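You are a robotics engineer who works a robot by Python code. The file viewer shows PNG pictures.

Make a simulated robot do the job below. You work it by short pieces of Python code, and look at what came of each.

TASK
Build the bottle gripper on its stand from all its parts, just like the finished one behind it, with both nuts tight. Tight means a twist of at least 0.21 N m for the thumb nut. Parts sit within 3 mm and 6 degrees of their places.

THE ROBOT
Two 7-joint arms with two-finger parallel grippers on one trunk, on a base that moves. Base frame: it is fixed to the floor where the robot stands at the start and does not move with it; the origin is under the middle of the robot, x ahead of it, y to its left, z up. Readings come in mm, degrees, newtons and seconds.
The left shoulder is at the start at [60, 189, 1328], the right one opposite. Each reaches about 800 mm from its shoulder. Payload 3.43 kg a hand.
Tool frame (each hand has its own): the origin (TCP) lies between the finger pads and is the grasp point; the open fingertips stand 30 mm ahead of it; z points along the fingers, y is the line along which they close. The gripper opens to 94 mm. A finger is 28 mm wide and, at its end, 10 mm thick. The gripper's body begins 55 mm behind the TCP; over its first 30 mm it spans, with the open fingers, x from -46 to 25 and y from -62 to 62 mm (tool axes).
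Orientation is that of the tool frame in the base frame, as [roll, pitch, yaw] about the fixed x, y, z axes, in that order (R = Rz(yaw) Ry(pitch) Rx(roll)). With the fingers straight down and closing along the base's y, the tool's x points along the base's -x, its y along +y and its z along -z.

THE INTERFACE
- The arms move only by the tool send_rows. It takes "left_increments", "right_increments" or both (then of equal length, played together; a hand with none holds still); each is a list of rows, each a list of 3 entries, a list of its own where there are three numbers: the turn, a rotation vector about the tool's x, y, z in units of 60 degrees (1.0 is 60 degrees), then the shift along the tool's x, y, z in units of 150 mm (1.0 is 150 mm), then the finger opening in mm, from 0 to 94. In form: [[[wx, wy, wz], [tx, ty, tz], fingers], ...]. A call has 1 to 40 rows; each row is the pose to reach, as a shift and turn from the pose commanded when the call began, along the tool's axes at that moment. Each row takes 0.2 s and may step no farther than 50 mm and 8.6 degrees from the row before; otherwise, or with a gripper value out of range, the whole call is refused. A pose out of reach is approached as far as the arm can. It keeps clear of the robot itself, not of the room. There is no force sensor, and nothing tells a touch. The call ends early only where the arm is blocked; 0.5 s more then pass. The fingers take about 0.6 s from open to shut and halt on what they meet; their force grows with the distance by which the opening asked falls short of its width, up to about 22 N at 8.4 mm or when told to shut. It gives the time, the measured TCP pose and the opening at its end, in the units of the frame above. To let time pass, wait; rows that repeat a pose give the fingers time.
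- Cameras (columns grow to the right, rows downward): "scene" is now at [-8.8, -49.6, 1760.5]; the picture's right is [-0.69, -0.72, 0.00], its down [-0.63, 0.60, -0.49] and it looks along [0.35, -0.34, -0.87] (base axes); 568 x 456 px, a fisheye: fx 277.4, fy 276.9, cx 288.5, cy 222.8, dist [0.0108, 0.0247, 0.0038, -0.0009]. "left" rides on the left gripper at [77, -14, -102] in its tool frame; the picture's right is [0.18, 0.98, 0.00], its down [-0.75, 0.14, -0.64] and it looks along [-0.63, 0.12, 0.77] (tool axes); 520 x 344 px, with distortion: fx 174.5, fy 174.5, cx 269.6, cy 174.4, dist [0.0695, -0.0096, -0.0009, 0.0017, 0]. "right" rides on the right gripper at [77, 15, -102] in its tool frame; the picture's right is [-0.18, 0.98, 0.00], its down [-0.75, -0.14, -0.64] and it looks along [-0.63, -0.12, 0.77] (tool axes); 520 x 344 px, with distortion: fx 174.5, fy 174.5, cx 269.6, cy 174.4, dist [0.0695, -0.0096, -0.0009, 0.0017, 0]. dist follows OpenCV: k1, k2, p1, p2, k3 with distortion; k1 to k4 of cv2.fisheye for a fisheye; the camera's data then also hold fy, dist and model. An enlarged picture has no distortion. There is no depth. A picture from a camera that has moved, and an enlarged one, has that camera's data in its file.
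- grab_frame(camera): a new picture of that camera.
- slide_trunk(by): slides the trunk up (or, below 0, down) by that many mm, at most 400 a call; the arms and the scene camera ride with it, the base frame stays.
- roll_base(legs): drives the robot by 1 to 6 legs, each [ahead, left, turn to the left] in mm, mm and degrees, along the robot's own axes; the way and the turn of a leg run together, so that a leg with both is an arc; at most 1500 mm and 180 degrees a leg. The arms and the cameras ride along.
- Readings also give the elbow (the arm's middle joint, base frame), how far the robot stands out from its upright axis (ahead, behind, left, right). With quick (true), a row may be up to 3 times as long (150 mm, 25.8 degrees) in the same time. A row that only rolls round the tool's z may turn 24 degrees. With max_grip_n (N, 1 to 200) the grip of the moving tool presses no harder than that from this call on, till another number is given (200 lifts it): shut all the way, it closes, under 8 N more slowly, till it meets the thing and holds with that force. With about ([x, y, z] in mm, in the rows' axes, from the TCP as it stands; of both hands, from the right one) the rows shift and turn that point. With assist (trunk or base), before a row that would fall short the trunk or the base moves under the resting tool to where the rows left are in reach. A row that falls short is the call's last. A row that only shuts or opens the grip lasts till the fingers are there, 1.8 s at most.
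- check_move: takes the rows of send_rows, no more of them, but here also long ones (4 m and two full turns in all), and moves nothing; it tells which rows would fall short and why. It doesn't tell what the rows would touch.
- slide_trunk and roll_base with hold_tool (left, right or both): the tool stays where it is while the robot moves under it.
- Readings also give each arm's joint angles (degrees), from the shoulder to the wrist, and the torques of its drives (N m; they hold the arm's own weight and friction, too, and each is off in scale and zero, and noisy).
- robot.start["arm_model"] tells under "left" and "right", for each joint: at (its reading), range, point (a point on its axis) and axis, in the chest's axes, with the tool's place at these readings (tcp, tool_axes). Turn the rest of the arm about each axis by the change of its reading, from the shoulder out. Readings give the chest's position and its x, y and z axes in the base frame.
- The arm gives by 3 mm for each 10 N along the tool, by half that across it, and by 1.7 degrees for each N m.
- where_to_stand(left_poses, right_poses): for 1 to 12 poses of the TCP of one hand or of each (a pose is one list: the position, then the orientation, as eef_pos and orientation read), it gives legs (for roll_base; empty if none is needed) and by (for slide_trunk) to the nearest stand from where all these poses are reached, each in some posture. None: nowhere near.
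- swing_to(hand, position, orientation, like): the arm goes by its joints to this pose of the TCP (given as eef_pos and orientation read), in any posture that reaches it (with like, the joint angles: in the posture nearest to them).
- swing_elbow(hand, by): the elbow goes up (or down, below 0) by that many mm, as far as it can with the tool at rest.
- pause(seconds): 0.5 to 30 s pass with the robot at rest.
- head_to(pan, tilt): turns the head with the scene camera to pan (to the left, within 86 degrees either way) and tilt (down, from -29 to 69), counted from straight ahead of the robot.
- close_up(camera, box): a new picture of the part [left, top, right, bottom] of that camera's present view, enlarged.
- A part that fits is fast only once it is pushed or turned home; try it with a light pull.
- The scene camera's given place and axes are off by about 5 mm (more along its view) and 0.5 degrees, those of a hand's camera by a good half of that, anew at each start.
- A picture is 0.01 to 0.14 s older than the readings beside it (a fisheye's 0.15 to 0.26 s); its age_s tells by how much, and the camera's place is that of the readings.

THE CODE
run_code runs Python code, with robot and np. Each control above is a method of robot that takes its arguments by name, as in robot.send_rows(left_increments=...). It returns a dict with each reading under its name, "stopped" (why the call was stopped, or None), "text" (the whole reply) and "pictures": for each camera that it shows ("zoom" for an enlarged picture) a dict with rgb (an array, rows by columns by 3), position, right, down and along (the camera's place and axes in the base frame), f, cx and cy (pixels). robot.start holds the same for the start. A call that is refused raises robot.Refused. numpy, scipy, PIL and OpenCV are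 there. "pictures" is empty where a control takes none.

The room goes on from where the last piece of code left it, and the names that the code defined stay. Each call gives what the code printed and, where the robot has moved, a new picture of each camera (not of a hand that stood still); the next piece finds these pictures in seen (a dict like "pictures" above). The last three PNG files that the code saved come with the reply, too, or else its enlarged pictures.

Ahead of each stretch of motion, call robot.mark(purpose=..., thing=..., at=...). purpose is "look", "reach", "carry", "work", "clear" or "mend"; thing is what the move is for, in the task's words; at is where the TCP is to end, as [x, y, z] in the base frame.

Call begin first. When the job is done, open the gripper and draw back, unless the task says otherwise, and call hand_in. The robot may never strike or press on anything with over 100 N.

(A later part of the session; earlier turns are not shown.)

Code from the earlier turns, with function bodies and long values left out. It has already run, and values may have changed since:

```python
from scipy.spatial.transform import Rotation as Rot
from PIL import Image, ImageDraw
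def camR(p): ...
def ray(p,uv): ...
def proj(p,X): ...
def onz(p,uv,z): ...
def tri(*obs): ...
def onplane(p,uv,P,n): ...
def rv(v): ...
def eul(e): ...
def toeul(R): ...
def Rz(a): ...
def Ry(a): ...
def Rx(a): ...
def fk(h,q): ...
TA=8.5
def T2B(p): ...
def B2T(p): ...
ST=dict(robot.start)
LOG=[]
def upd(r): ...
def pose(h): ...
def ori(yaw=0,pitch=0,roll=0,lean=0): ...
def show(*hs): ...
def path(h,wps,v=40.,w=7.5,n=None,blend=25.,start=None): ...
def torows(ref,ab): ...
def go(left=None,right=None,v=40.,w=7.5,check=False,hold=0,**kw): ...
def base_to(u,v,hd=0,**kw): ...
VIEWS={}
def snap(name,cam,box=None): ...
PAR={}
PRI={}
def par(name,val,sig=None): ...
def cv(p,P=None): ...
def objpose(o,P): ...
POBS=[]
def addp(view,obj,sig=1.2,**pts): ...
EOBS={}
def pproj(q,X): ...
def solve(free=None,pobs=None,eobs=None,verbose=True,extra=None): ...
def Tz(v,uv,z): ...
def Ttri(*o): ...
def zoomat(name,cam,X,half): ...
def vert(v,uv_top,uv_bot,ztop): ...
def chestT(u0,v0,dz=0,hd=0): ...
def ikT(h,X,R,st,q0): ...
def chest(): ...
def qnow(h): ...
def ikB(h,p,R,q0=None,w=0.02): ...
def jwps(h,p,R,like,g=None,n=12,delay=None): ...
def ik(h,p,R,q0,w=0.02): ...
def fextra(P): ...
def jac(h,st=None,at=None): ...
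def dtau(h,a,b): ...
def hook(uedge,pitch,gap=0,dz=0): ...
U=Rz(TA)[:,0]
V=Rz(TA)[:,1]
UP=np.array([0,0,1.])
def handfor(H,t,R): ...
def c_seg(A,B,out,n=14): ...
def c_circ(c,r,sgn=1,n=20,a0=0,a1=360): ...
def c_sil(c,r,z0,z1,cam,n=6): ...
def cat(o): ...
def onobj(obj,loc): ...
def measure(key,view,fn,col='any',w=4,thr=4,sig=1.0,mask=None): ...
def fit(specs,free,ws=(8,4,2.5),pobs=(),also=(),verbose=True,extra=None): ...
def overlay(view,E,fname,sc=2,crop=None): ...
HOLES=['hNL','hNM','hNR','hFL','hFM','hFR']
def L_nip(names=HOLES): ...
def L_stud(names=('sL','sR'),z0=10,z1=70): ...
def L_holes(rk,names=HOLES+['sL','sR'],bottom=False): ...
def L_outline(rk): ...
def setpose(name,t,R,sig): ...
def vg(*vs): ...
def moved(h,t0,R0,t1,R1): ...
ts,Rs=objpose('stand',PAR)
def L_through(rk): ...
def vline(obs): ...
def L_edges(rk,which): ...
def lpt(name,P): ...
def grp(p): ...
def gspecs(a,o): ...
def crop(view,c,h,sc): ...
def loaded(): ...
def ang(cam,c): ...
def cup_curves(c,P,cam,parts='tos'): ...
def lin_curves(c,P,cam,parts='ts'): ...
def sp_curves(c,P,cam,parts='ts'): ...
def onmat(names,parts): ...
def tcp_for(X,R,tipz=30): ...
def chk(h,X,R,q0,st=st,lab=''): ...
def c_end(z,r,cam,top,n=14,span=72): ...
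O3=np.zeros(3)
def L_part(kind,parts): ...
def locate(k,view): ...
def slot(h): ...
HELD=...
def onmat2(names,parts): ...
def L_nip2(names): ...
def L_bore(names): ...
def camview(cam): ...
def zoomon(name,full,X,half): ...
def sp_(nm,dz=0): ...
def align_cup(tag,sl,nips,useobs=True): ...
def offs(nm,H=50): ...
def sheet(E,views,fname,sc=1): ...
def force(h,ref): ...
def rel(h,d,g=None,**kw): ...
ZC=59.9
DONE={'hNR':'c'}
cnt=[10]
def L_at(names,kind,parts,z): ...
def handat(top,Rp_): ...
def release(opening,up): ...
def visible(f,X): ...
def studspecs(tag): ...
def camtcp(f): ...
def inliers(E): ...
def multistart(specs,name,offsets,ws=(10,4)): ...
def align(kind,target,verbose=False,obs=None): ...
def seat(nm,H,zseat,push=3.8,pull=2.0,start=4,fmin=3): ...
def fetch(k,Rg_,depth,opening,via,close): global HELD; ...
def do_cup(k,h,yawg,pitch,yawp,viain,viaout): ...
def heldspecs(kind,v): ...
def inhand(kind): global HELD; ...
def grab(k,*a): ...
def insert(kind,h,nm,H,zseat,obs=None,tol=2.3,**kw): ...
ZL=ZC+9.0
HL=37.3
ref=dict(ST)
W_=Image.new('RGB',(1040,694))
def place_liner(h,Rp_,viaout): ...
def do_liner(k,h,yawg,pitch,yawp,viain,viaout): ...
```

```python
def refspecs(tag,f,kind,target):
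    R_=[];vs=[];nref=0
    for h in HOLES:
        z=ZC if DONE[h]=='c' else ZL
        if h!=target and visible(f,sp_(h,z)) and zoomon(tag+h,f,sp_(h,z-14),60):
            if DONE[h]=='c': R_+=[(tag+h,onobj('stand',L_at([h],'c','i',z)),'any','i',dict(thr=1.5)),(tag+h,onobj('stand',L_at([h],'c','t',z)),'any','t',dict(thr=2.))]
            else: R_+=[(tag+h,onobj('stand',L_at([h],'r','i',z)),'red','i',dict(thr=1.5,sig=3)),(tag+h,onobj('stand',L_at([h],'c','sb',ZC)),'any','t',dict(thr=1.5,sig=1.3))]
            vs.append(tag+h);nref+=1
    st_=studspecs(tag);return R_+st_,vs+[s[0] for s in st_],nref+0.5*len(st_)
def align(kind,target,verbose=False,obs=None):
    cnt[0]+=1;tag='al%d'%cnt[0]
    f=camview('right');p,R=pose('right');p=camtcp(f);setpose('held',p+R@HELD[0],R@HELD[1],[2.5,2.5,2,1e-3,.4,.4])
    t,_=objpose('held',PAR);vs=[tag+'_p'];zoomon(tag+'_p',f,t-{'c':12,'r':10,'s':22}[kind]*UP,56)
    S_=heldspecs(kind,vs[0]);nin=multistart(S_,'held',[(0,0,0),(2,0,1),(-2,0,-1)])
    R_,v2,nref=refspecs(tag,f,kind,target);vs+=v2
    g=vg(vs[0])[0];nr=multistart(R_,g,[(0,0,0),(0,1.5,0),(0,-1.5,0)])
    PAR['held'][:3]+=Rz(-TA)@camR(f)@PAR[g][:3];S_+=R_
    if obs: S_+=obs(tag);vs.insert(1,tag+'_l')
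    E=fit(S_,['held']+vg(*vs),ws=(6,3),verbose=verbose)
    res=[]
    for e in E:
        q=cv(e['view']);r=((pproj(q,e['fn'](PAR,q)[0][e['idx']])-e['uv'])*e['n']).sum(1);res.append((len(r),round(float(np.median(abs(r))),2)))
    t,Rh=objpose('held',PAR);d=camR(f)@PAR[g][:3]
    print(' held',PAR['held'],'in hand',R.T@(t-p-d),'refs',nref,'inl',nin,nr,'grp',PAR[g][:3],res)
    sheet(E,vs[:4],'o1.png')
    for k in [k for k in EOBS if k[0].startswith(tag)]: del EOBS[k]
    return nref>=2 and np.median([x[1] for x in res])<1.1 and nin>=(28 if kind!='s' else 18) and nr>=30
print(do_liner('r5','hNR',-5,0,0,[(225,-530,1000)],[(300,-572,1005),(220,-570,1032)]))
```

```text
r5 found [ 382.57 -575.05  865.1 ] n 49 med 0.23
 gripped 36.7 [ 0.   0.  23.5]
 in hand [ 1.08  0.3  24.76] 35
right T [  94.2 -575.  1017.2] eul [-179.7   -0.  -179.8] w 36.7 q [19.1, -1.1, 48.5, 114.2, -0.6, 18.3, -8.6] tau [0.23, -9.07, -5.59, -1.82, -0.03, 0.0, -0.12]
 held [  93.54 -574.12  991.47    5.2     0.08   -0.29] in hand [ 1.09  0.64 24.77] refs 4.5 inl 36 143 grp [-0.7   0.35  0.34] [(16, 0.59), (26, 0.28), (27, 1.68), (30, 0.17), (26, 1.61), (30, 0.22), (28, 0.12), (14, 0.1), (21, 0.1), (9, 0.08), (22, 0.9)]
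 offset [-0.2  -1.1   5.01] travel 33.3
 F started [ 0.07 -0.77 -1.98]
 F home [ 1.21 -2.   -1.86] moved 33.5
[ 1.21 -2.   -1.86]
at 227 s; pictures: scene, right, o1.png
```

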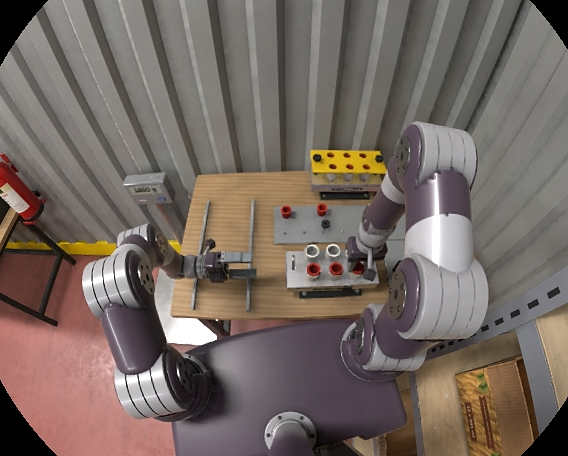

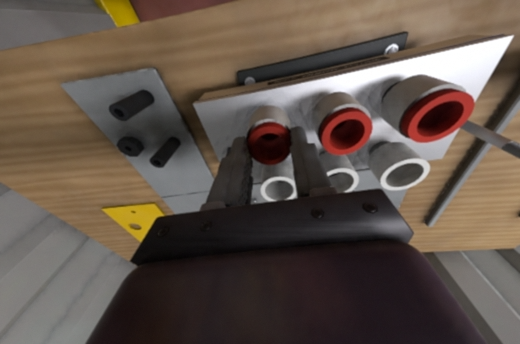

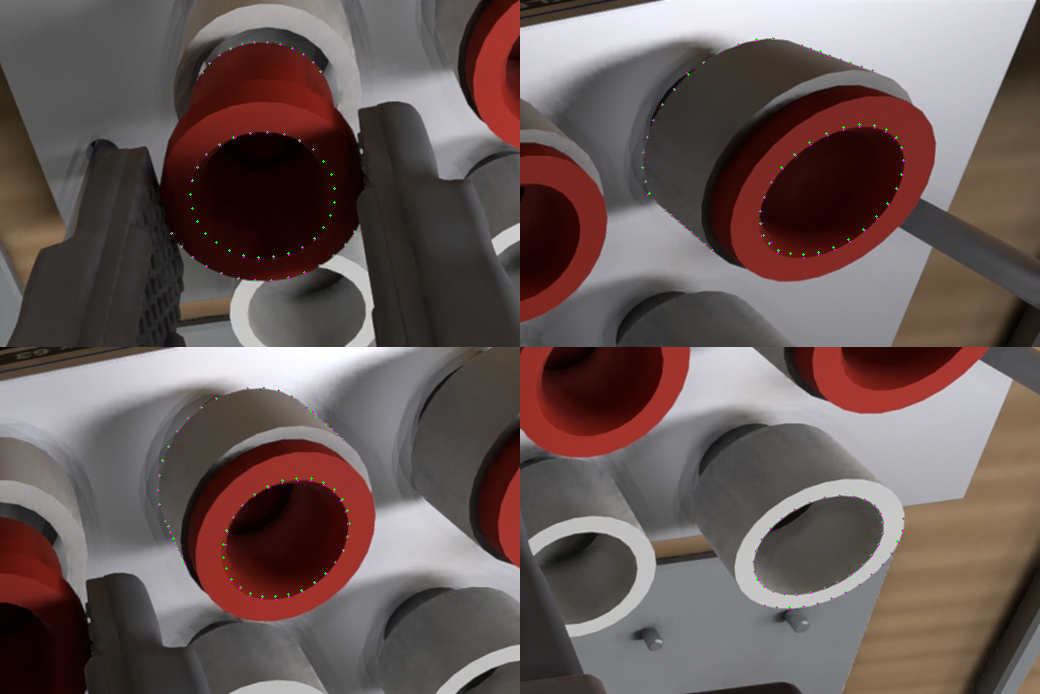

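```python
def place_liner(h,Rp_,viaout):
    p,R=pose('right');sl=slot(h);ph=handat(np.array([sl[0],sl[1],ts[2]+ZC+HL+5.5]),Rp_)
    robot.mark(purpose='carry',thing='red liner',at=(ph-34*UP).tolist())
    go(right=[(p+48*UP,R,26)]+[(T2B(x),Rp_,26) for x in viaout]+[(ph+7*UP+18*U,Rp_,26),(ph,Rp_,26)],v=32,hold=1);show('right')
    F=insert('r',h,(h,ZC),HL,ts[2]+ZL,tol=2.0,start=4.5,push=2.8,pull=0,fmin=-4)
    if F is not False: DONE[h]='r'
    return F
print(do_liner('r1','hFL',10,0,5,[(215,-535,1002)],[(320,-405,1000),(250,-440,1030)]))
```

```text
r1 found [ 375.11 -377.73  864.96] n 49 med 0.19
 gripped 36.7 [ 0.   0.  23.5]
 in hand [-2.    0.61 23.33] 39
right T [ 154.9 -449.5 1013.8] eul [ 179.9    0.4 -174.9] w 36.7 q [-5.0, 14.7, 39.4, 104.0, -0.2, 21.5, 10.1] tau [-0.68, -13.24, -6.52, -2.7, -0.1, 0.13, -0.06]
 held [ 156.41 -448.79  989.83   -4.9    -0.73    0.09] in hand [-1.39  0.29 23.47] refs 6.0 inl 36 194 grp [-0.59 -0.14 -0.22] [(17, 0.62), (26, 0.24), (12, 1.44), (17, 0.21), (20, 1.68), (27, 0.53), (21, 1.14), (29, 0.34), (28, 0.12), (13, 0.25), (27, 0.15), (13, 0.21), (24, 0.52), (23, 0.15)]
 offset [-0.89 -1.01  3.38] travel 31.7
 F started [ 0.02 -0.53  0.77]
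 F home [-0.29 -1.7   8.16] moved 32.2
[-0.29 -1.7   8.16]
at 239 s; pictures: scene, right, o1.png
```

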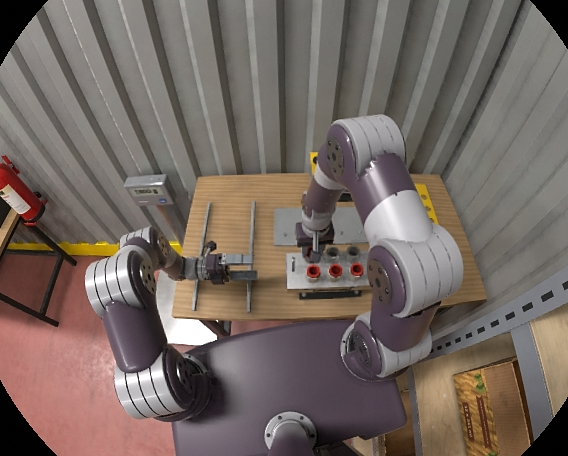

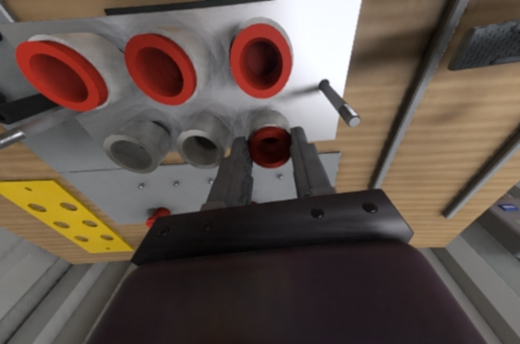

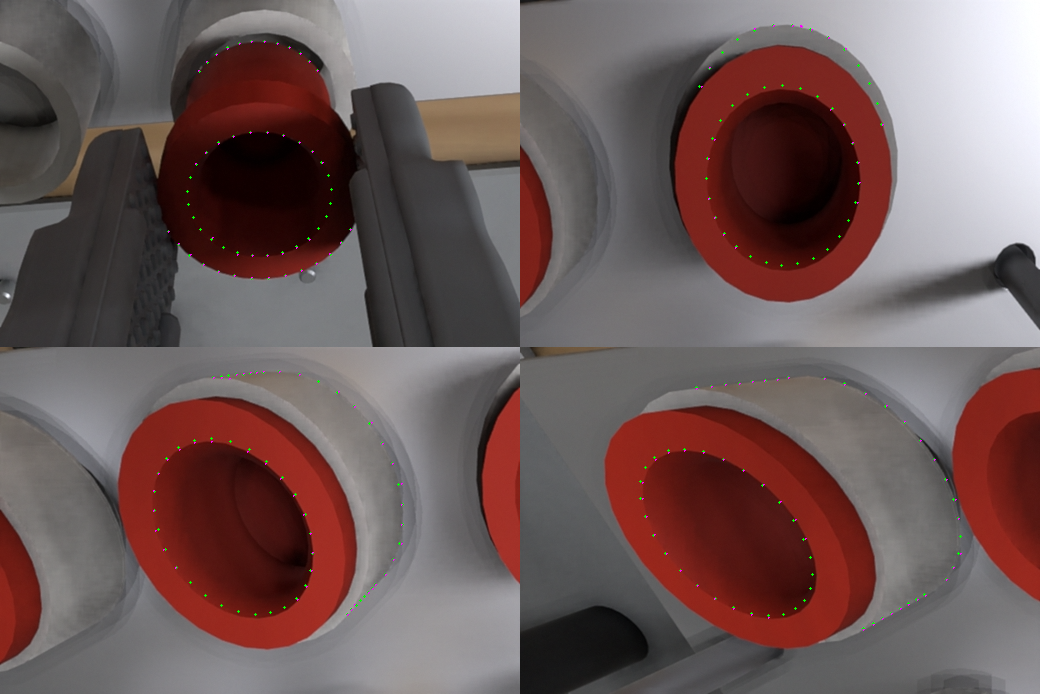

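```python
print(do_liner('r4','hFM',0,0,0,[(230,-470,995)],[(320,-510,1000),(250,-511,1030)]))
```

```text
r4 found [ 380.15 -509.03  863.97] n 49 med 0.26
 gripped 37.1 [ 0.   0.  23.5]
 in hand [-1.28  0.78 24.72] 35
right T [ 156.5 -513.3 1016.2] eul [ 179.8    0.2 -179.7] w 37.1 q [6.5, 12.6, 40.6, 105.5, 0.7, 21.0, 2.7] tau [-0.14, -12.47, -6.35, -2.55, 0.04, 0.14, -0.15]
 held [ 156.39 -512.52  990.57    0.3    -0.42    0.35] in hand [-0.89  0.8  24.67] refs 6.0 inl 35 179 grp [0.45 0.16 0.11] [(16, 0.37), (26, 0.28), (11, 1.07), (16, 0.21), (18, 1.44), (25, 0.16), (22, 1.26), (27, 0.23), (15, 1.26), (30, 0.23), (26, 0.15), (9, 0.3), (24, 0.55), (24, 0.14)]
 offset [-0.58 -1.52  4.11] travel 32.4
 F started [ 0.12  0.11 -0.77]
 F home [-0.39 -0.97  7.01] moved 34.9
[-0.39 -0.97  7.01]
at 252 s; pictures: scene, right, o1.png
```

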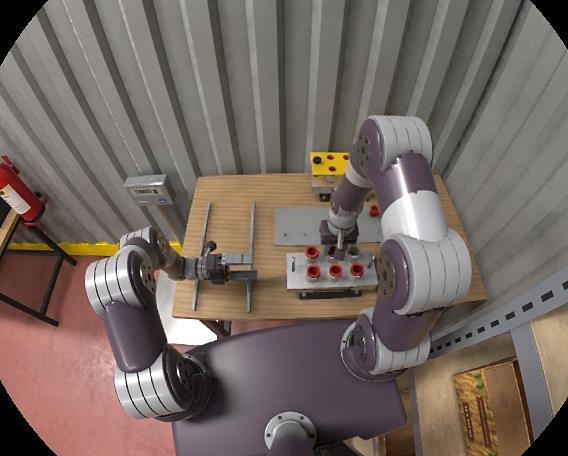

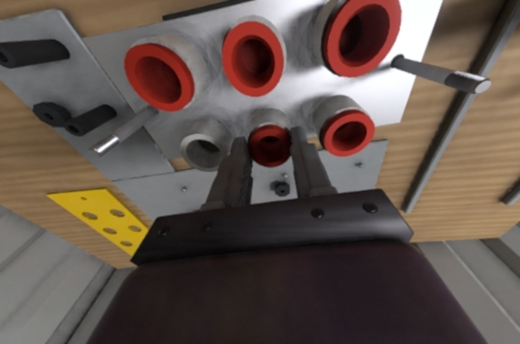

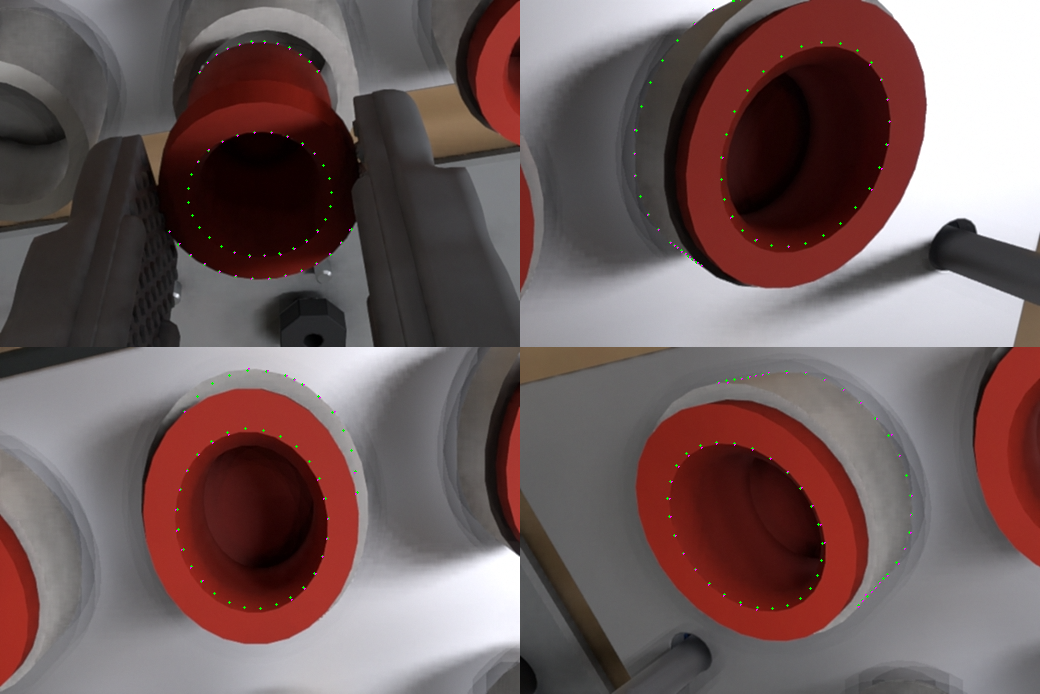

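```python
print(do_liner('r6','hFR',-18,5,-7,[(235,-560,995)],[(320,-665,1000),(245,-585,1030)]))
```

```text
r6 found [ 378.94 -712.8   864.97] n 51 med 0.22
 gripped 35.3 [-0.57 -0.   23.52]
 in hand [-2.29  0.73 24.6 ] 36
right T [ 150.8 -573.  1015.8] eul [-179.9    5.   173.1] w 35.3 q [17.2, 9.0, 43.5, 108.4, -0.2, 13.9, -0.1] tau [-0.26, -12.42, -6.21, -2.23, -0.01, -0.01, -0.08]
 held [ 154.85 -572.37  990.74   11.09   -0.42   -0.07] in hand [-1.82  0.5  24.45] refs 4.5 inl 41 120 grp [ 1.05 -0.93  1.32] [(17, 0.49), (25, 0.4), (14, 1.15), (12, 1.24), (21, 1.63), (29, 0.23), (16, 1.41), (30, 0.2), (27, 0.9), (28, 0.43), (23, 0.29)]
 re-centre [-1.57  1.4   4.28]
 held [ 157.03 -574.62  988.74   11.09   -0.48    0.06] in hand [-1.79  0.73 24.57] refs 4.5 inl 40 123 grp [1.07 0.15 0.4 ] [(18, 0.52), (25, 0.29), (9, 1.0), (12, 0.69), (21, 1.59), (25, 0.21), (15, 1.17), (30, 0.3), (26, 0.95), (29, 0.28), (24, 0.45)]
 offset [ 0.64 -0.76  2.29] travel 30.6
 F started [ 0.31 -0.58  0.24]
 F home [ 0.71 -0.19  1.88] moved 32.4
[ 0.71 -0.19  1.88]
at 266 s; pictures: scene, right, o1.png
```

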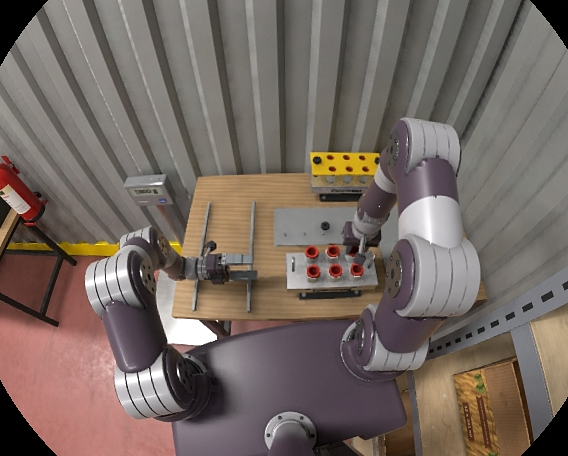

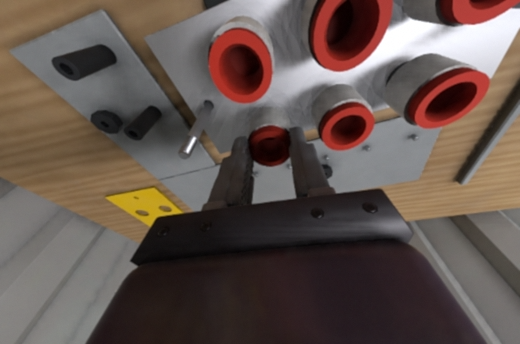

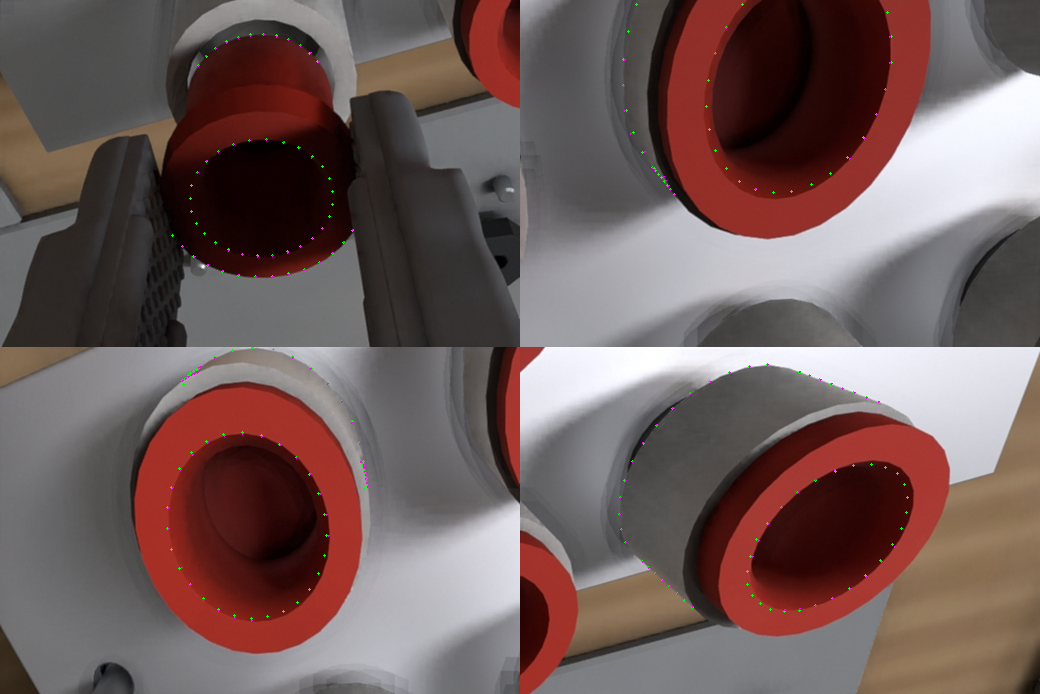

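```python
HS=61.0
def L_sp(parts):
    def f(P,cam):
        z,Ro,ri=P['ds'];o=[]
        if 't' in parts:o.append(c_end(0,Ro,cam,True))
        if 'i' in parts:o.append(c_circ(O3,ri,-1,14))
        if 's' in parts:o.append(c_sil(O3,Ro,-HS+2,-20,cam,12))
        if 'e' in parts:o.append(c_end(-HS,Ro,cam,False,10,60))
        return cat(o)
    return f
_Lp=L_part
def L_part(kind,parts): return L_sp(parts) if kind=='s' else _Lp(kind,parts)
def spobs(s):
    def f(tag):
        fl=camview('left');zoomon(tag+'_l',fl,sp_(s,92),44);v=tag+'_l'
        return [(v,onobj('stand',L_stud([s],63,70)),'any','st',dict(thr=1)),(v,onobj('stand',lambda P,cam:c_sil(lpt(s,P),3.8,74,89,cam,8)),'any','th',dict(thr=1)),(v,onobj('held',L_sp('se')),'black','o',dict(thr=1))]
    return f
robot.mark(purpose='clear',thing='red liner',at=(pose('right')[0]+25*UP).tolist())
w=release(47,36);Rg_=ori(-20,0)
ok=fetch('s1',Rg_,17,36,w+[(T2B([190,-660,1022]),ori(-15,2),40),(T2B([150,-735,975]),Rg_,36)],8)
if ok:
    p,R=pose('right');sl=slot('sL');Rp_=ori(5,0);ph=handat([sl[0],sl[1],ts[2]+91.9+HS+6],Rp_)
    robot.mark(purpose='carry',thing='spacer',at=(ph-86*UP).tolist())
    go(right=[(p+70*UP,R,8),(T2B([140,-700,1060]),R,8),(T2B([132,-600,1075]),None,8),(ph+10*UP-25*V,Rp_,8),(ph,Rp_,8)],v=34,hold=1);show('right')
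    print(align('s','sL',obs=spobs('sL')),offs('tL',HS))
```

```text
s1 found [ 133.4  -741.42  885.63] n 42 med 0.49
 gripped 16.8 [ 0.  0. 13.]
 in hand [-0.21  0.63 14.6 ] 34
right T [ 124.8 -392.  1062.6] eul [-179.8    0.3 -174.9] w 16.8 q [-16.6, 7.0, 36.5, 107.5, -0.5, 28.8, 22.1] tau [-0.21, -12.33, -6.39, -2.95, -0.09, 0.12, -0.07]
 held [ 126.21 -392.28 1045.55   25.1     0.04   -0.19] in hand [-1.4  -0.4  16.36] refs 7.0 inl 35 200 grp [-0.11 -0.35 -0.09] [(10, 1.31), (40, 0.47), (25, 1.39), (29, 0.17), (28, 1.43), (26, 0.45), (28, 1.29), (23, 0.57), (22, 1.54), (18, 0.27), (23, 0.53), (30, 0.53), (26, 1.45), (27, 0.43), (23, 0.43), (21, 0.78), (14, 0.75), (9, 0.41), (23, 0.11)]
True [-0.5   0.02  3.36]
at 275 s; pictures: scene, right, o1.png
```

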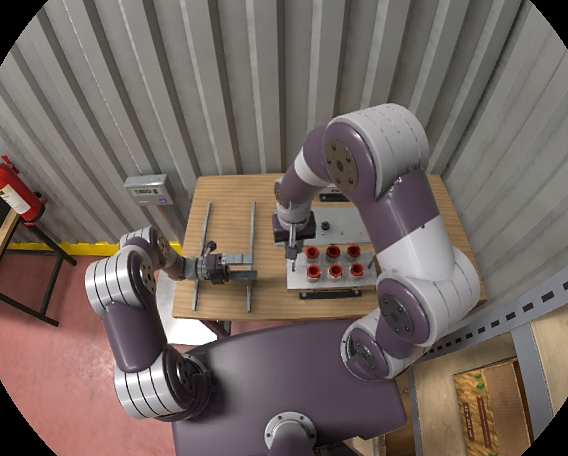

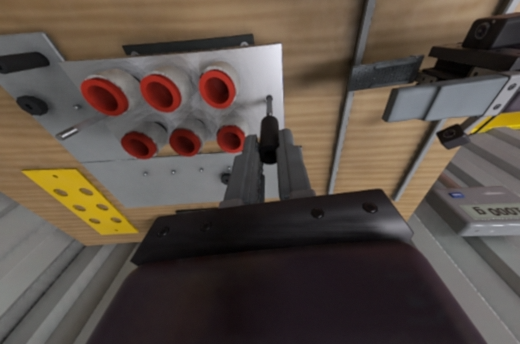

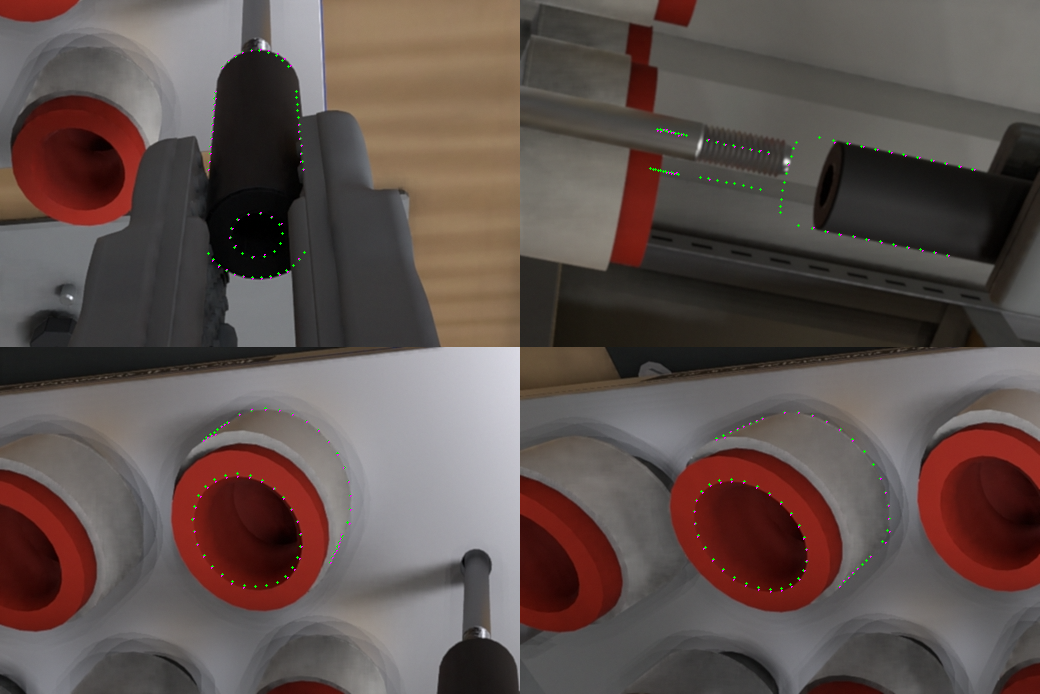

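```python
tag='al%d'%cnt[0];vl=tag+'_l';gl=vg(vl)[0];PAR[gl][:]=0
par('hs',[60.],[2])
def L_sp(parts):
    def f(P,cam):
        z,Ro,ri=P['ds'];o=[];H=P['hs'][0]
        if 't' in parts:o.append(c_end(0,Ro,cam,True))
        if 'i' in parts:o.append(c_circ(O3,ri,-1,14))
        if 's' in parts:o.append(c_sil(O3,Ro,-H+3,-22,cam,12))
        if 'e' in parts:o.append(c_end(-H,Ro,cam,False,10,60))
        if 'j' in parts:o.append(c_circ([0,0,-H],ri,-1,14))
        return cat(o)
    return f
def L_thread(s): return lambda P,cam:cat([c_sil(lpt(s,P),3.85,74,89,cam,8),c_sil(lpt(s,P),4.03,52,70,cam,8)])
n0=len(POBS)
addp(vl,'stand',tL=(268,160.5))
solve(free=[gl],pobs=POBS[n0:],eobs=[],verbose=False);print(PAR[gl])
q=cv(vl);Xb=onplane(q,(308,185),sp_('sL'),V)[0];print('bottom from side',B2T(Xb)-B2T(sp_('tL')))
PAR['held'][:3]=B2T(Xb)+[0,0,60]
SL=[(vl,onobj('stand',L_thread('sL')),'any','st',dict(thr=1)),(vl,onobj('held',L_sp('se')),'black','o',dict(thr=1))]
R_,v2,nref=refspecs(tag,camview('right'),'s','sL')
SR=[(tag+'_p',onobj('held',L_sp('tse')),'black','o',dict(thr=1.0)),(tag+'_p',onobj('stand',L_stud(['sL'],40,68)),'any','st',dict(thr=1.0))]
E=fit(SL+SR+R_,['held','hs']+vg(vl,tag+'_p'),ws=(8,4,2.5),pobs=POBS[n0:]);print(offs('tL',PAR['hs'][0]))
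sheet(E,[tag+'_p',vl],'o1.png',2)
```

```text
[-1.09  1.3   0.72 -0.08 -0.06 -0.01]
bottom from side [-3.29  0.   10.47]
held [ 123.03 -391.68 1049.81   25.1    -0.19   -0.13] +- [0.2  0.17 0.34 0.   0.21 0.17]
hs [58.54] +- [0.35]
rms [('al51_l', 0.4)] [('al51_l', 32, 0.75), ('al51_l', 34, 0.04), ('al51_p', 39, 0.1), ('al51_p', 24, 0.38), ('al51hNL', 24, 1.36), ('al51hNL', 28, 0.22), ('al51hNM', 28, 1.22), ('al51hNM', 28, 0.44), ('al51hNR', 26, 1.04), ('al51hNR', 22, 0.52), ('al51hFL', 21, 1.41), ('al51hFL', 22, 0.31), ('al51hFM', 25, 0.77), ('al51hFM', 27, 0.35), ('al51hFR', 25, 1.21), ('al51hFR', 29, 0.48), ('al51sL', 24, 0.38), ('al51sR', 20, 0.56)]
[-3.5   0.8  10.09]
at 275 s; pictures: none, as the robot has not moved
```

```python
def align_stud(s,heldloc,heldloc_r,t0,R0,colL='black',colR='black',extra_free=()):
    "held thing over stud s, from the side camera and the holding camera"
    cnt[0]+=1;tag='as%d'%cnt[0];vl=tag+'_l';vr=tag+'_p'
    setpose('held',t0,R0,[3,3,3,1e-3,.4,.4]);f=camview('right');fl=camview('left')
    zoomon(vl,fl,sp_(s,92),44);zoomon(vr,f,(t0+sp_(s,70))/2,56);gl=vg(vl)[0];gr=vg(vr)[0]
    st=[(vl,onobj('stand',L_thread(s)),'any','st',dict(thr=1)),(vl,onobj('stand',lambda P,cam:tuple(a+(lpt(s,P) if i==0 else 0) for i,a in enumerate(c_end(P['hts'][1],3.0,cam-lpt(s,P),True,8,60)))),'any','tip',dict(thr=1))]
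    n1=multistart(st,gl,[(a,b,0) for a in(0,1.5,-1.5) for b in(0,1.5,-1.5)],ws=(5,3))
    R_,v2,nref=refspecs(tag,f,'s',s);R_.append((vr,onobj('stand',L_stud([s],40,68)),'any','st',dict(thr=1.0)))
    n2=multistart(R_,gr,[(0,0,0),(0,1.5,0),(0,-1.5,0)])
    H_=[(vl,onobj('held',heldloc),colL,'o',dict(thr=1)),(vr,onobj('held',heldloc_r),colR,'o',dict(thr=1.0))]
    n3=multistart(H_,'held',[(0,0,0),(2,0,2),(-2,0,-2),(2,0,-2),(-2,0,2)],ws=(10,4))
    E=fit(st+R_+H_,['held',gl,gr]+list(extra_free),ws=(4,2.5),verbose=False)
    print(' held',PAR['held'],'inliers',n1,n2,n3,PAR[gl][:3],PAR[gr][:3],[PAR[k] for k in extra_free]);sheet(E,[vr,vl],'o1.png',2)
    for k in [k for k in EOBS if k[0].startswith(tag)]: del EOBS[k]
o=offs('tL',PAR['hs'][0]);t,Rh=objpose('held',PAR);d=np.array([-o[0],-o[1],2.5-o[2]])
rel('right',d,v=3,hold=1)
align_stud('sL',L_sp('se'),L_sp('tse'),t+Rz(TA)@d,Rh,extra_free=['hs']);print(offs('tL',PAR['hs'][0]))
```

```text
held [ 127.88 -393.07 1043.83   25.1    -0.19   -0.13] inliers 20 226 69 [-0.92  1.67  0.59] [0.06 0.15 0.2 ] [array([58.58])]
[ 1.36 -0.6   4.06]
at 277 s; pictures: scene, right
```

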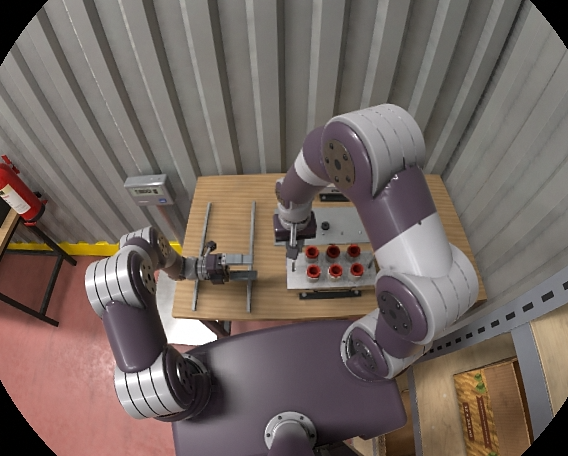

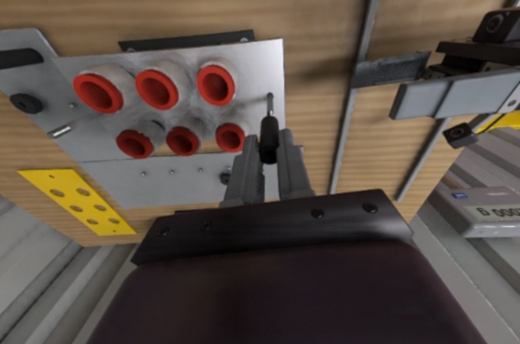

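```python
im=Image.open('o1.png');print(im.size);im.crop((0,0,1040,694)).save('o2.png');im.crop((1040,0,2080,694)).save('o3.png');show('right')
```

```text
(2080, 694)
right T [ 129.7 -393.8 1056.9] eul [-179.8    0.3 -174.9] w 16.8 q [-16.0, 8.4, 36.8, 106.5, -0.5, 28.2, 21.5] tau [-0.43, -12.4, -6.42, -2.88, -0.1, 0.02, -0.03]
at 277 s; pictures: o2.png, o3.png
```

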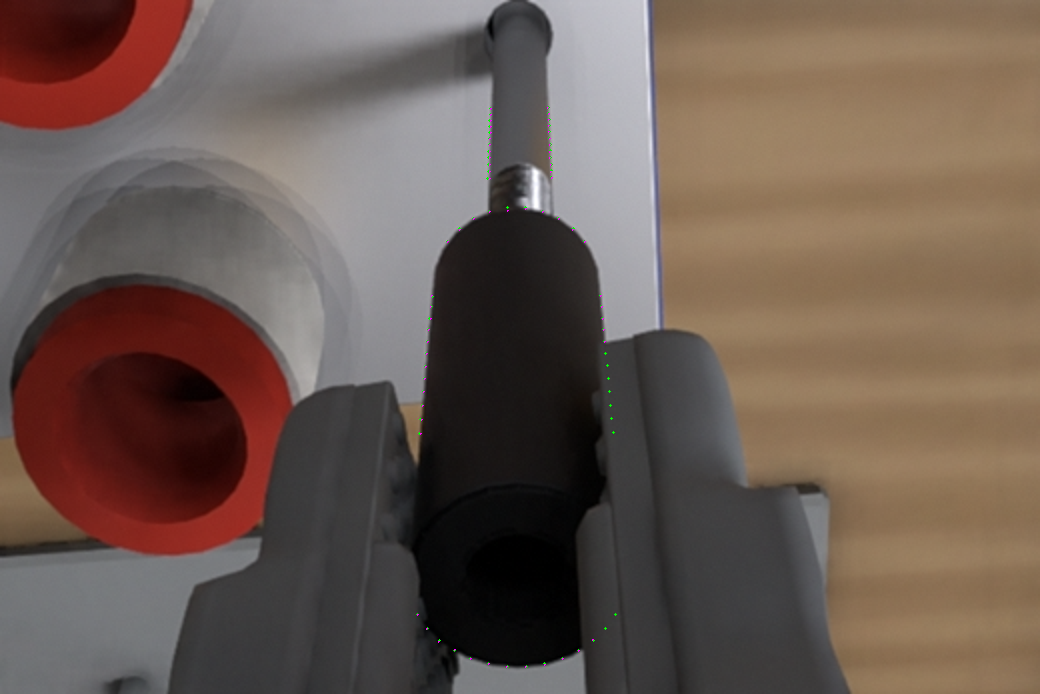

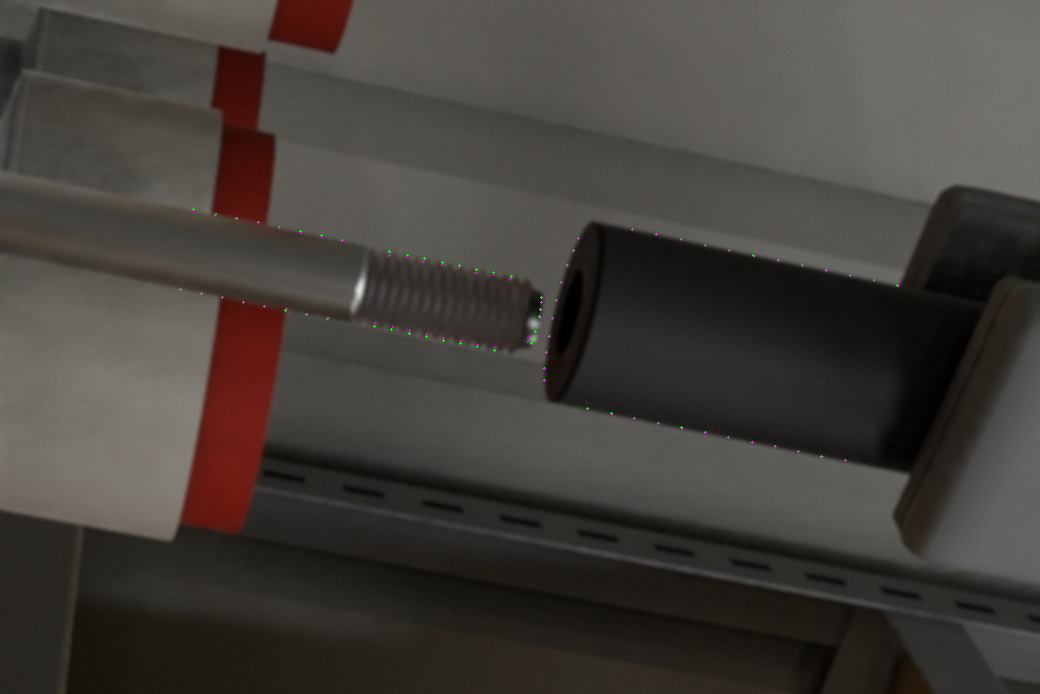

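```python
def sheet(E,views,fname,sc=1):
    ims=[]
    for v in views: overlay(v,E,'tmp_.bmp',sc);ims.append(Image.open('tmp_.bmp').copy())
    w=max(i.width for i in ims);h=max(i.height for i in ims);nc=min(2,len(ims)) if sc==1 else 1;W_=Image.new('RGB',(w*nc,h*((len(ims)+nc-1)//nc)))
    for k,i in enumerate(ims): W_.paste(i,(w*(k%nc),h*(k//nc)))
    if W_.height>1000: W_=W_.resize((int(W_.width*1000/W_.height),1000),Image.LANCZOS)
    W_.save(fname)
def trim(s,H,locL,locR,tol=0.45,zgap=2.0,n=3,**kw):
    for it in range(n):
        o=offs('t'+s[1],H);print(' offset',o)
        if np.linalg.norm(o[:2])<tol and o[2]<5: return True
        t,Rh=objpose('held',PAR);d=np.array([-o[0],-o[1],min(0,zgap-o[2])]);rel('right',d,v=2.5,hold=1)
        align_stud(s,locL,locR,t+Rz(TA)@d,Rh,**kw)
    o=offs('t'+s[1],H);print(' offset',o);return np.linalg.norm(o[:2])<tol
def slide_spacer(s):
    H=PAR['hs'][0];o=offs('t'+s[1],H);ref=dict(ST);z0=ST['right_eef_pos'][2];done=0;total=o[2]+91.9-11
    for to,v,lat in((o[2]+4,2,1),(o[2]+17,5,0),(o[2]+24,2.3,0),(total-4,10,0),(total+2,2.5,0)):
        rel('right',[-0.7*o[0]*lat,-0.7*o[1]*lat,-(to-done)],v=v);done=to;F=force('right',ref);print(' down',round(to,1),'moved',round(z0-ST['right_eef_pos'][2],1),'F',F)
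        if F[2]>5.5 and to<total: return False
    return True
if trim('sL',PAR['hs'][0],L_sp('se'),L_sp('tse')): print(slide_spacer('sL'))
zoomat('sp1','left',[126,-393,940],50);
```

```text
offset [ 1.36 -0.6   4.06]
 held [ 125.85 -391.85 1041.32   25.1    -0.15   -0.11] inliers 23 226 60 [-1.58  1.47  0.63] [ 1.02 -0.75  0.88] []
 offset [-0.73  0.63  1.55]
 held [ 125.81 -393.35 1040.88   25.1    -0.12   -0.14] inliers 24 218 57 [-2.06  1.42  0.58] [ 0.79 -0.29 -0.63] []
 offset [-0.78 -0.91  1.1 ]
 held [ 127.32 -391.63 1042.46   25.1    -0.25   -0.18] inliers 24 225 70 [-0.85  1.64  0.63] [ 0.36 -0.04 -0.71] []
 offset [0.86 0.82 2.69]
at 279 s; pictures: scene, o1.png
```

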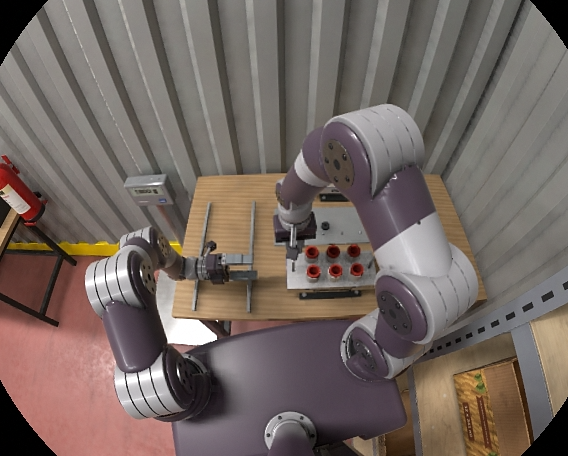

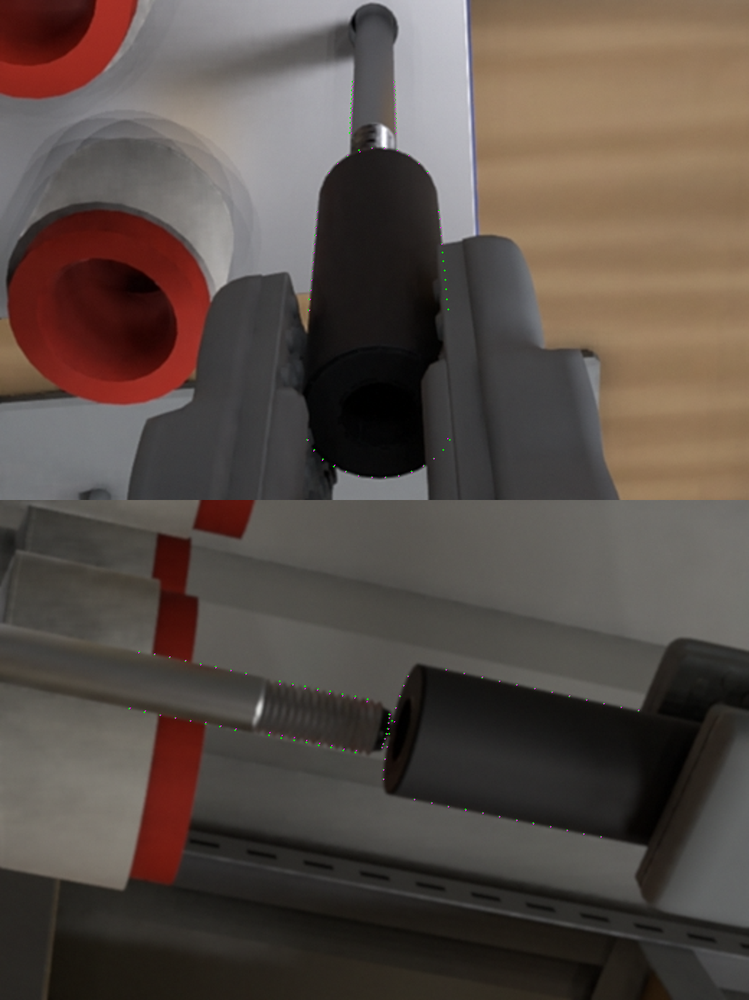

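```python
for i in range(2):
    t,Rh=objpose('held',PAR);r=upd(robot.pause(seconds=0.6))
    align_stud('sL',L_sp('se'),L_sp('tse'),t,Rh);print(r['t'],offs('tL',PAR['hs'][0]));show('right');print(B2T(ST['chest position']))
for l in LOG[-7:]: print(l['t'],B2T(l['right_eef_pos']),l['right_joint angles'],B2T(l['chest position']),l['chest axes'][2],B2T(l['left_eef_pos']))
```

```text
held [ 127.47 -391.66 1041.93   25.1    -0.18   -0.14] inliers 24 219 59 [0.21 1.82 0.58] [ 0.57 -0.41 -0.62] []
279.3 [0.93 0.79 2.16]
right T [ 129.1 -391.5 1054.4] eul [-179.8    0.3 -174.9] w 16.8 q [-16.3, 8.5, 36.9, 106.5, -0.5, 27.9, 21.8] tau [-0.38, -12.52, -6.42, -3.03, -0.05, 0.07, -0.07]
[-248.86 -356.73 1240.  ]
 held [ 127.48 -391.67 1041.91   25.1    -0.16   -0.14] inliers 24 218 60 [0.19 1.8  0.62] [ 0.54 -0.38 -0.63] []
279.9 [0.93 0.77 2.14]
right T [ 129.1 -391.5 1054.4] eul [-179.8    0.3 -174.9] w 16.8 q [-16.3, 8.5, 36.9, 106.5, -0.5, 27.9, 21.8] tau [-0.5, -12.62, -6.45, -2.87, -0.09, 0.12, -0.09]
[-248.86 -356.73 1240.  ]
275.3 [ 124.84 -391.96 1062.6 ] [-16.6, 7.0, 36.5, 107.5, -0.5, 28.8, 22.1] [-248.99 -356.92 1240.  ] [0.0014, 0.0007, 1.0] [ 115.03 -251.87  948.1 ]
276.7 [ 129.72 -393.8  1056.9 ] [-16.0, 8.4, 36.8, 106.5, -0.5, 28.2, 21.5] [-248.86 -356.73 1240.  ] [0.0015, 0.0008, 1.0] [ 115.15 -251.79  948.  ]
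277.6 [ 126.17 -391.15 1054.7 ] [-16.4, 8.3, 37.0, 106.7, -0.6, 27.7, 21.9] [-248.86 -356.73 1240.  ] [0.0015, 0.0008, 1.0] [ 115.16 -251.69  948.  ]
278.1 [ 127.76 -394.01 1053.1 ] [-16.1, 8.3, 37.1, 106.9, -0.5, 27.5, 21.5] [-248.86 -356.73 1240.  ] [0.0015, 0.0008, 1.0] [ 115.16 -251.69  948.  ]
278.7 [ 129.08 -391.28 1054.4 ] [-16.3, 8.6, 36.9, 106.4, -0.6, 27.9, 21.8] [-248.86 -356.73 1240.  ] [0.0015, 0.0009, 1.0] [ 115.16 -251.69  948.  ]
279.3 [ 129.05 -391.48 1054.4 ] [-16.3, 8.5, 36.9, 106.5, -0.5, 27.9, 21.8] [-248.86 -356.73 1240.  ] [0.0015, 0.0008, 1.0] [ 115.16 -251.69  948.  ]
279.9 [ 129.05 -391.48 1054.4 ] [-16.3, 8.5, 36.9, 106.5, -0.5, 27.9, 21.8] [-248.86 -356.73 1240.  ] [0.0015, 0.0008, 1.0] [ 115.16 -251.69  948.  ]
at 280 s; pictures: scene, o1.png
```

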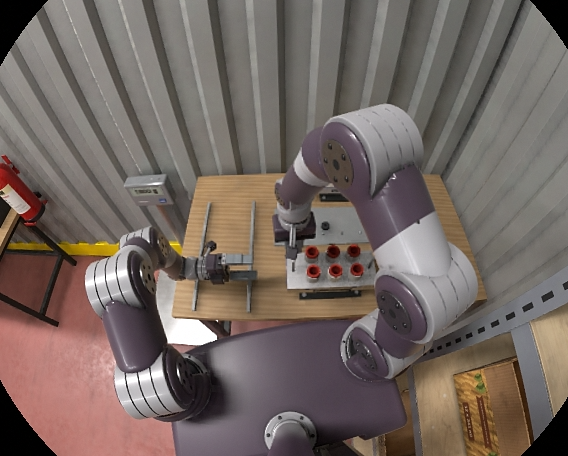

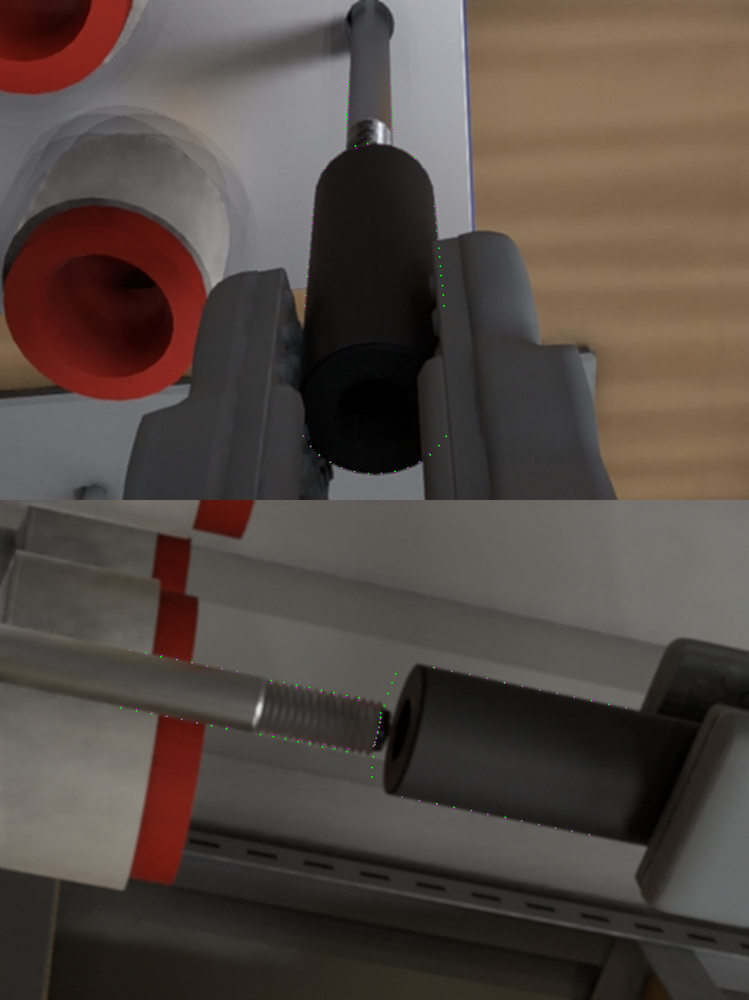

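```python
ref=dict(ST);t,Rh=objpose('held',PAR)
rel('right',[[-0.45,-0.3,-1.5],[-0.45,-0.3,-7]],v=2.3);F=force('right',ref);print(F)
if F[2]<5:
    rel('right',[0,0,-10],v=4,hold=1);print(force('right',ref))
def align_on(s,t0,R0,locL,locR,colL='black',colR='black',zs=(20,68)):
    cnt[0]+=1;tag='ao%d'%cnt[0];vl=tag+'_l';vr=tag+'_p'
    setpose('held',t0,R0,[3,3,3,1e-3,.4,.4]);f=camview('right');fl=camview('left')
    zoomon(vl,fl,sp_(s,70),50);zoomon(vr,f,(t0+sp_(s,50))/2,56);gl=vg(vl)[0];gr=vg(vr)[0]
    st=[(vl,onobj('stand',L_stud([s],*zs)),'any','st',dict(thr=1))]
    PAR[gl][:3]=[-0.9,1.6,0.6];PRI[gl][:3]=[-0.9,1.6,0.6];n1=multistart(st,gl,[(0,b,0) for b in(0,1.2,-1.2)],ws=(5,3))
    R_,v2,nref=refspecs(tag,f,'s',s);R_.append((vr,onobj('stand',L_stud([s],20,60)),'any','st',dict(thr=1.0)))
    n2=multistart(R_,gr,[(0,0,0),(0,1.5,0),(0,-1.5,0)])
    H_=[(vl,onobj('held',locL),colL,'o',dict(thr=1)),(vr,onobj('held',locR),colR,'o',dict(thr=1.0))]
    n3=multistart(H_,'held',[(0,0,0),(1.5,0,1.5),(-1.5,0,-1.5)],ws=(10,4))
    E=fit(st+R_+H_,['held',gl,gr],ws=(4,2.5),verbose=False)
    print(' held',PAR['held'],'inliers',n1,n2,n3,PAR[gl][:3],PAR[gr][:3]);sheet(E,[vr,vl],'o1.png',2)
    for k in [k for k in EOBS if k[0].startswith(tag)]: del EOBS[k]
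align_on('sL',t+Rz(TA)@[-0.8,-0.7,-17],Rh,L_sp('s'),L_sp('tse'));print(offs('tL',PAR['hs'][0]));show('right')
```

```text
[-0.02 -0.4  -0.16]
[ 0.28  0.11 -0.79]
 held [ 127.17 -391.93 1025.97   25.1    -0.24   -0.2 ] inliers 22 194 61 [-0.96  2.01  0.73] [ 0.49 -0.59  0.41]
[  0.72   0.5  -13.8 ]
right T [ 129.7 -391.7 1038.6] eul [-179.8    0.3 -174.9] w 16.8 q [-16.3, 10.6, 38.3, 105.7, -0.6, 25.2, 21.9] tau [-0.11, -13.72, -6.32, -2.45, -0.02, 0.08, -0.16]
at 282 s; pictures: scene, right, o1.png
```

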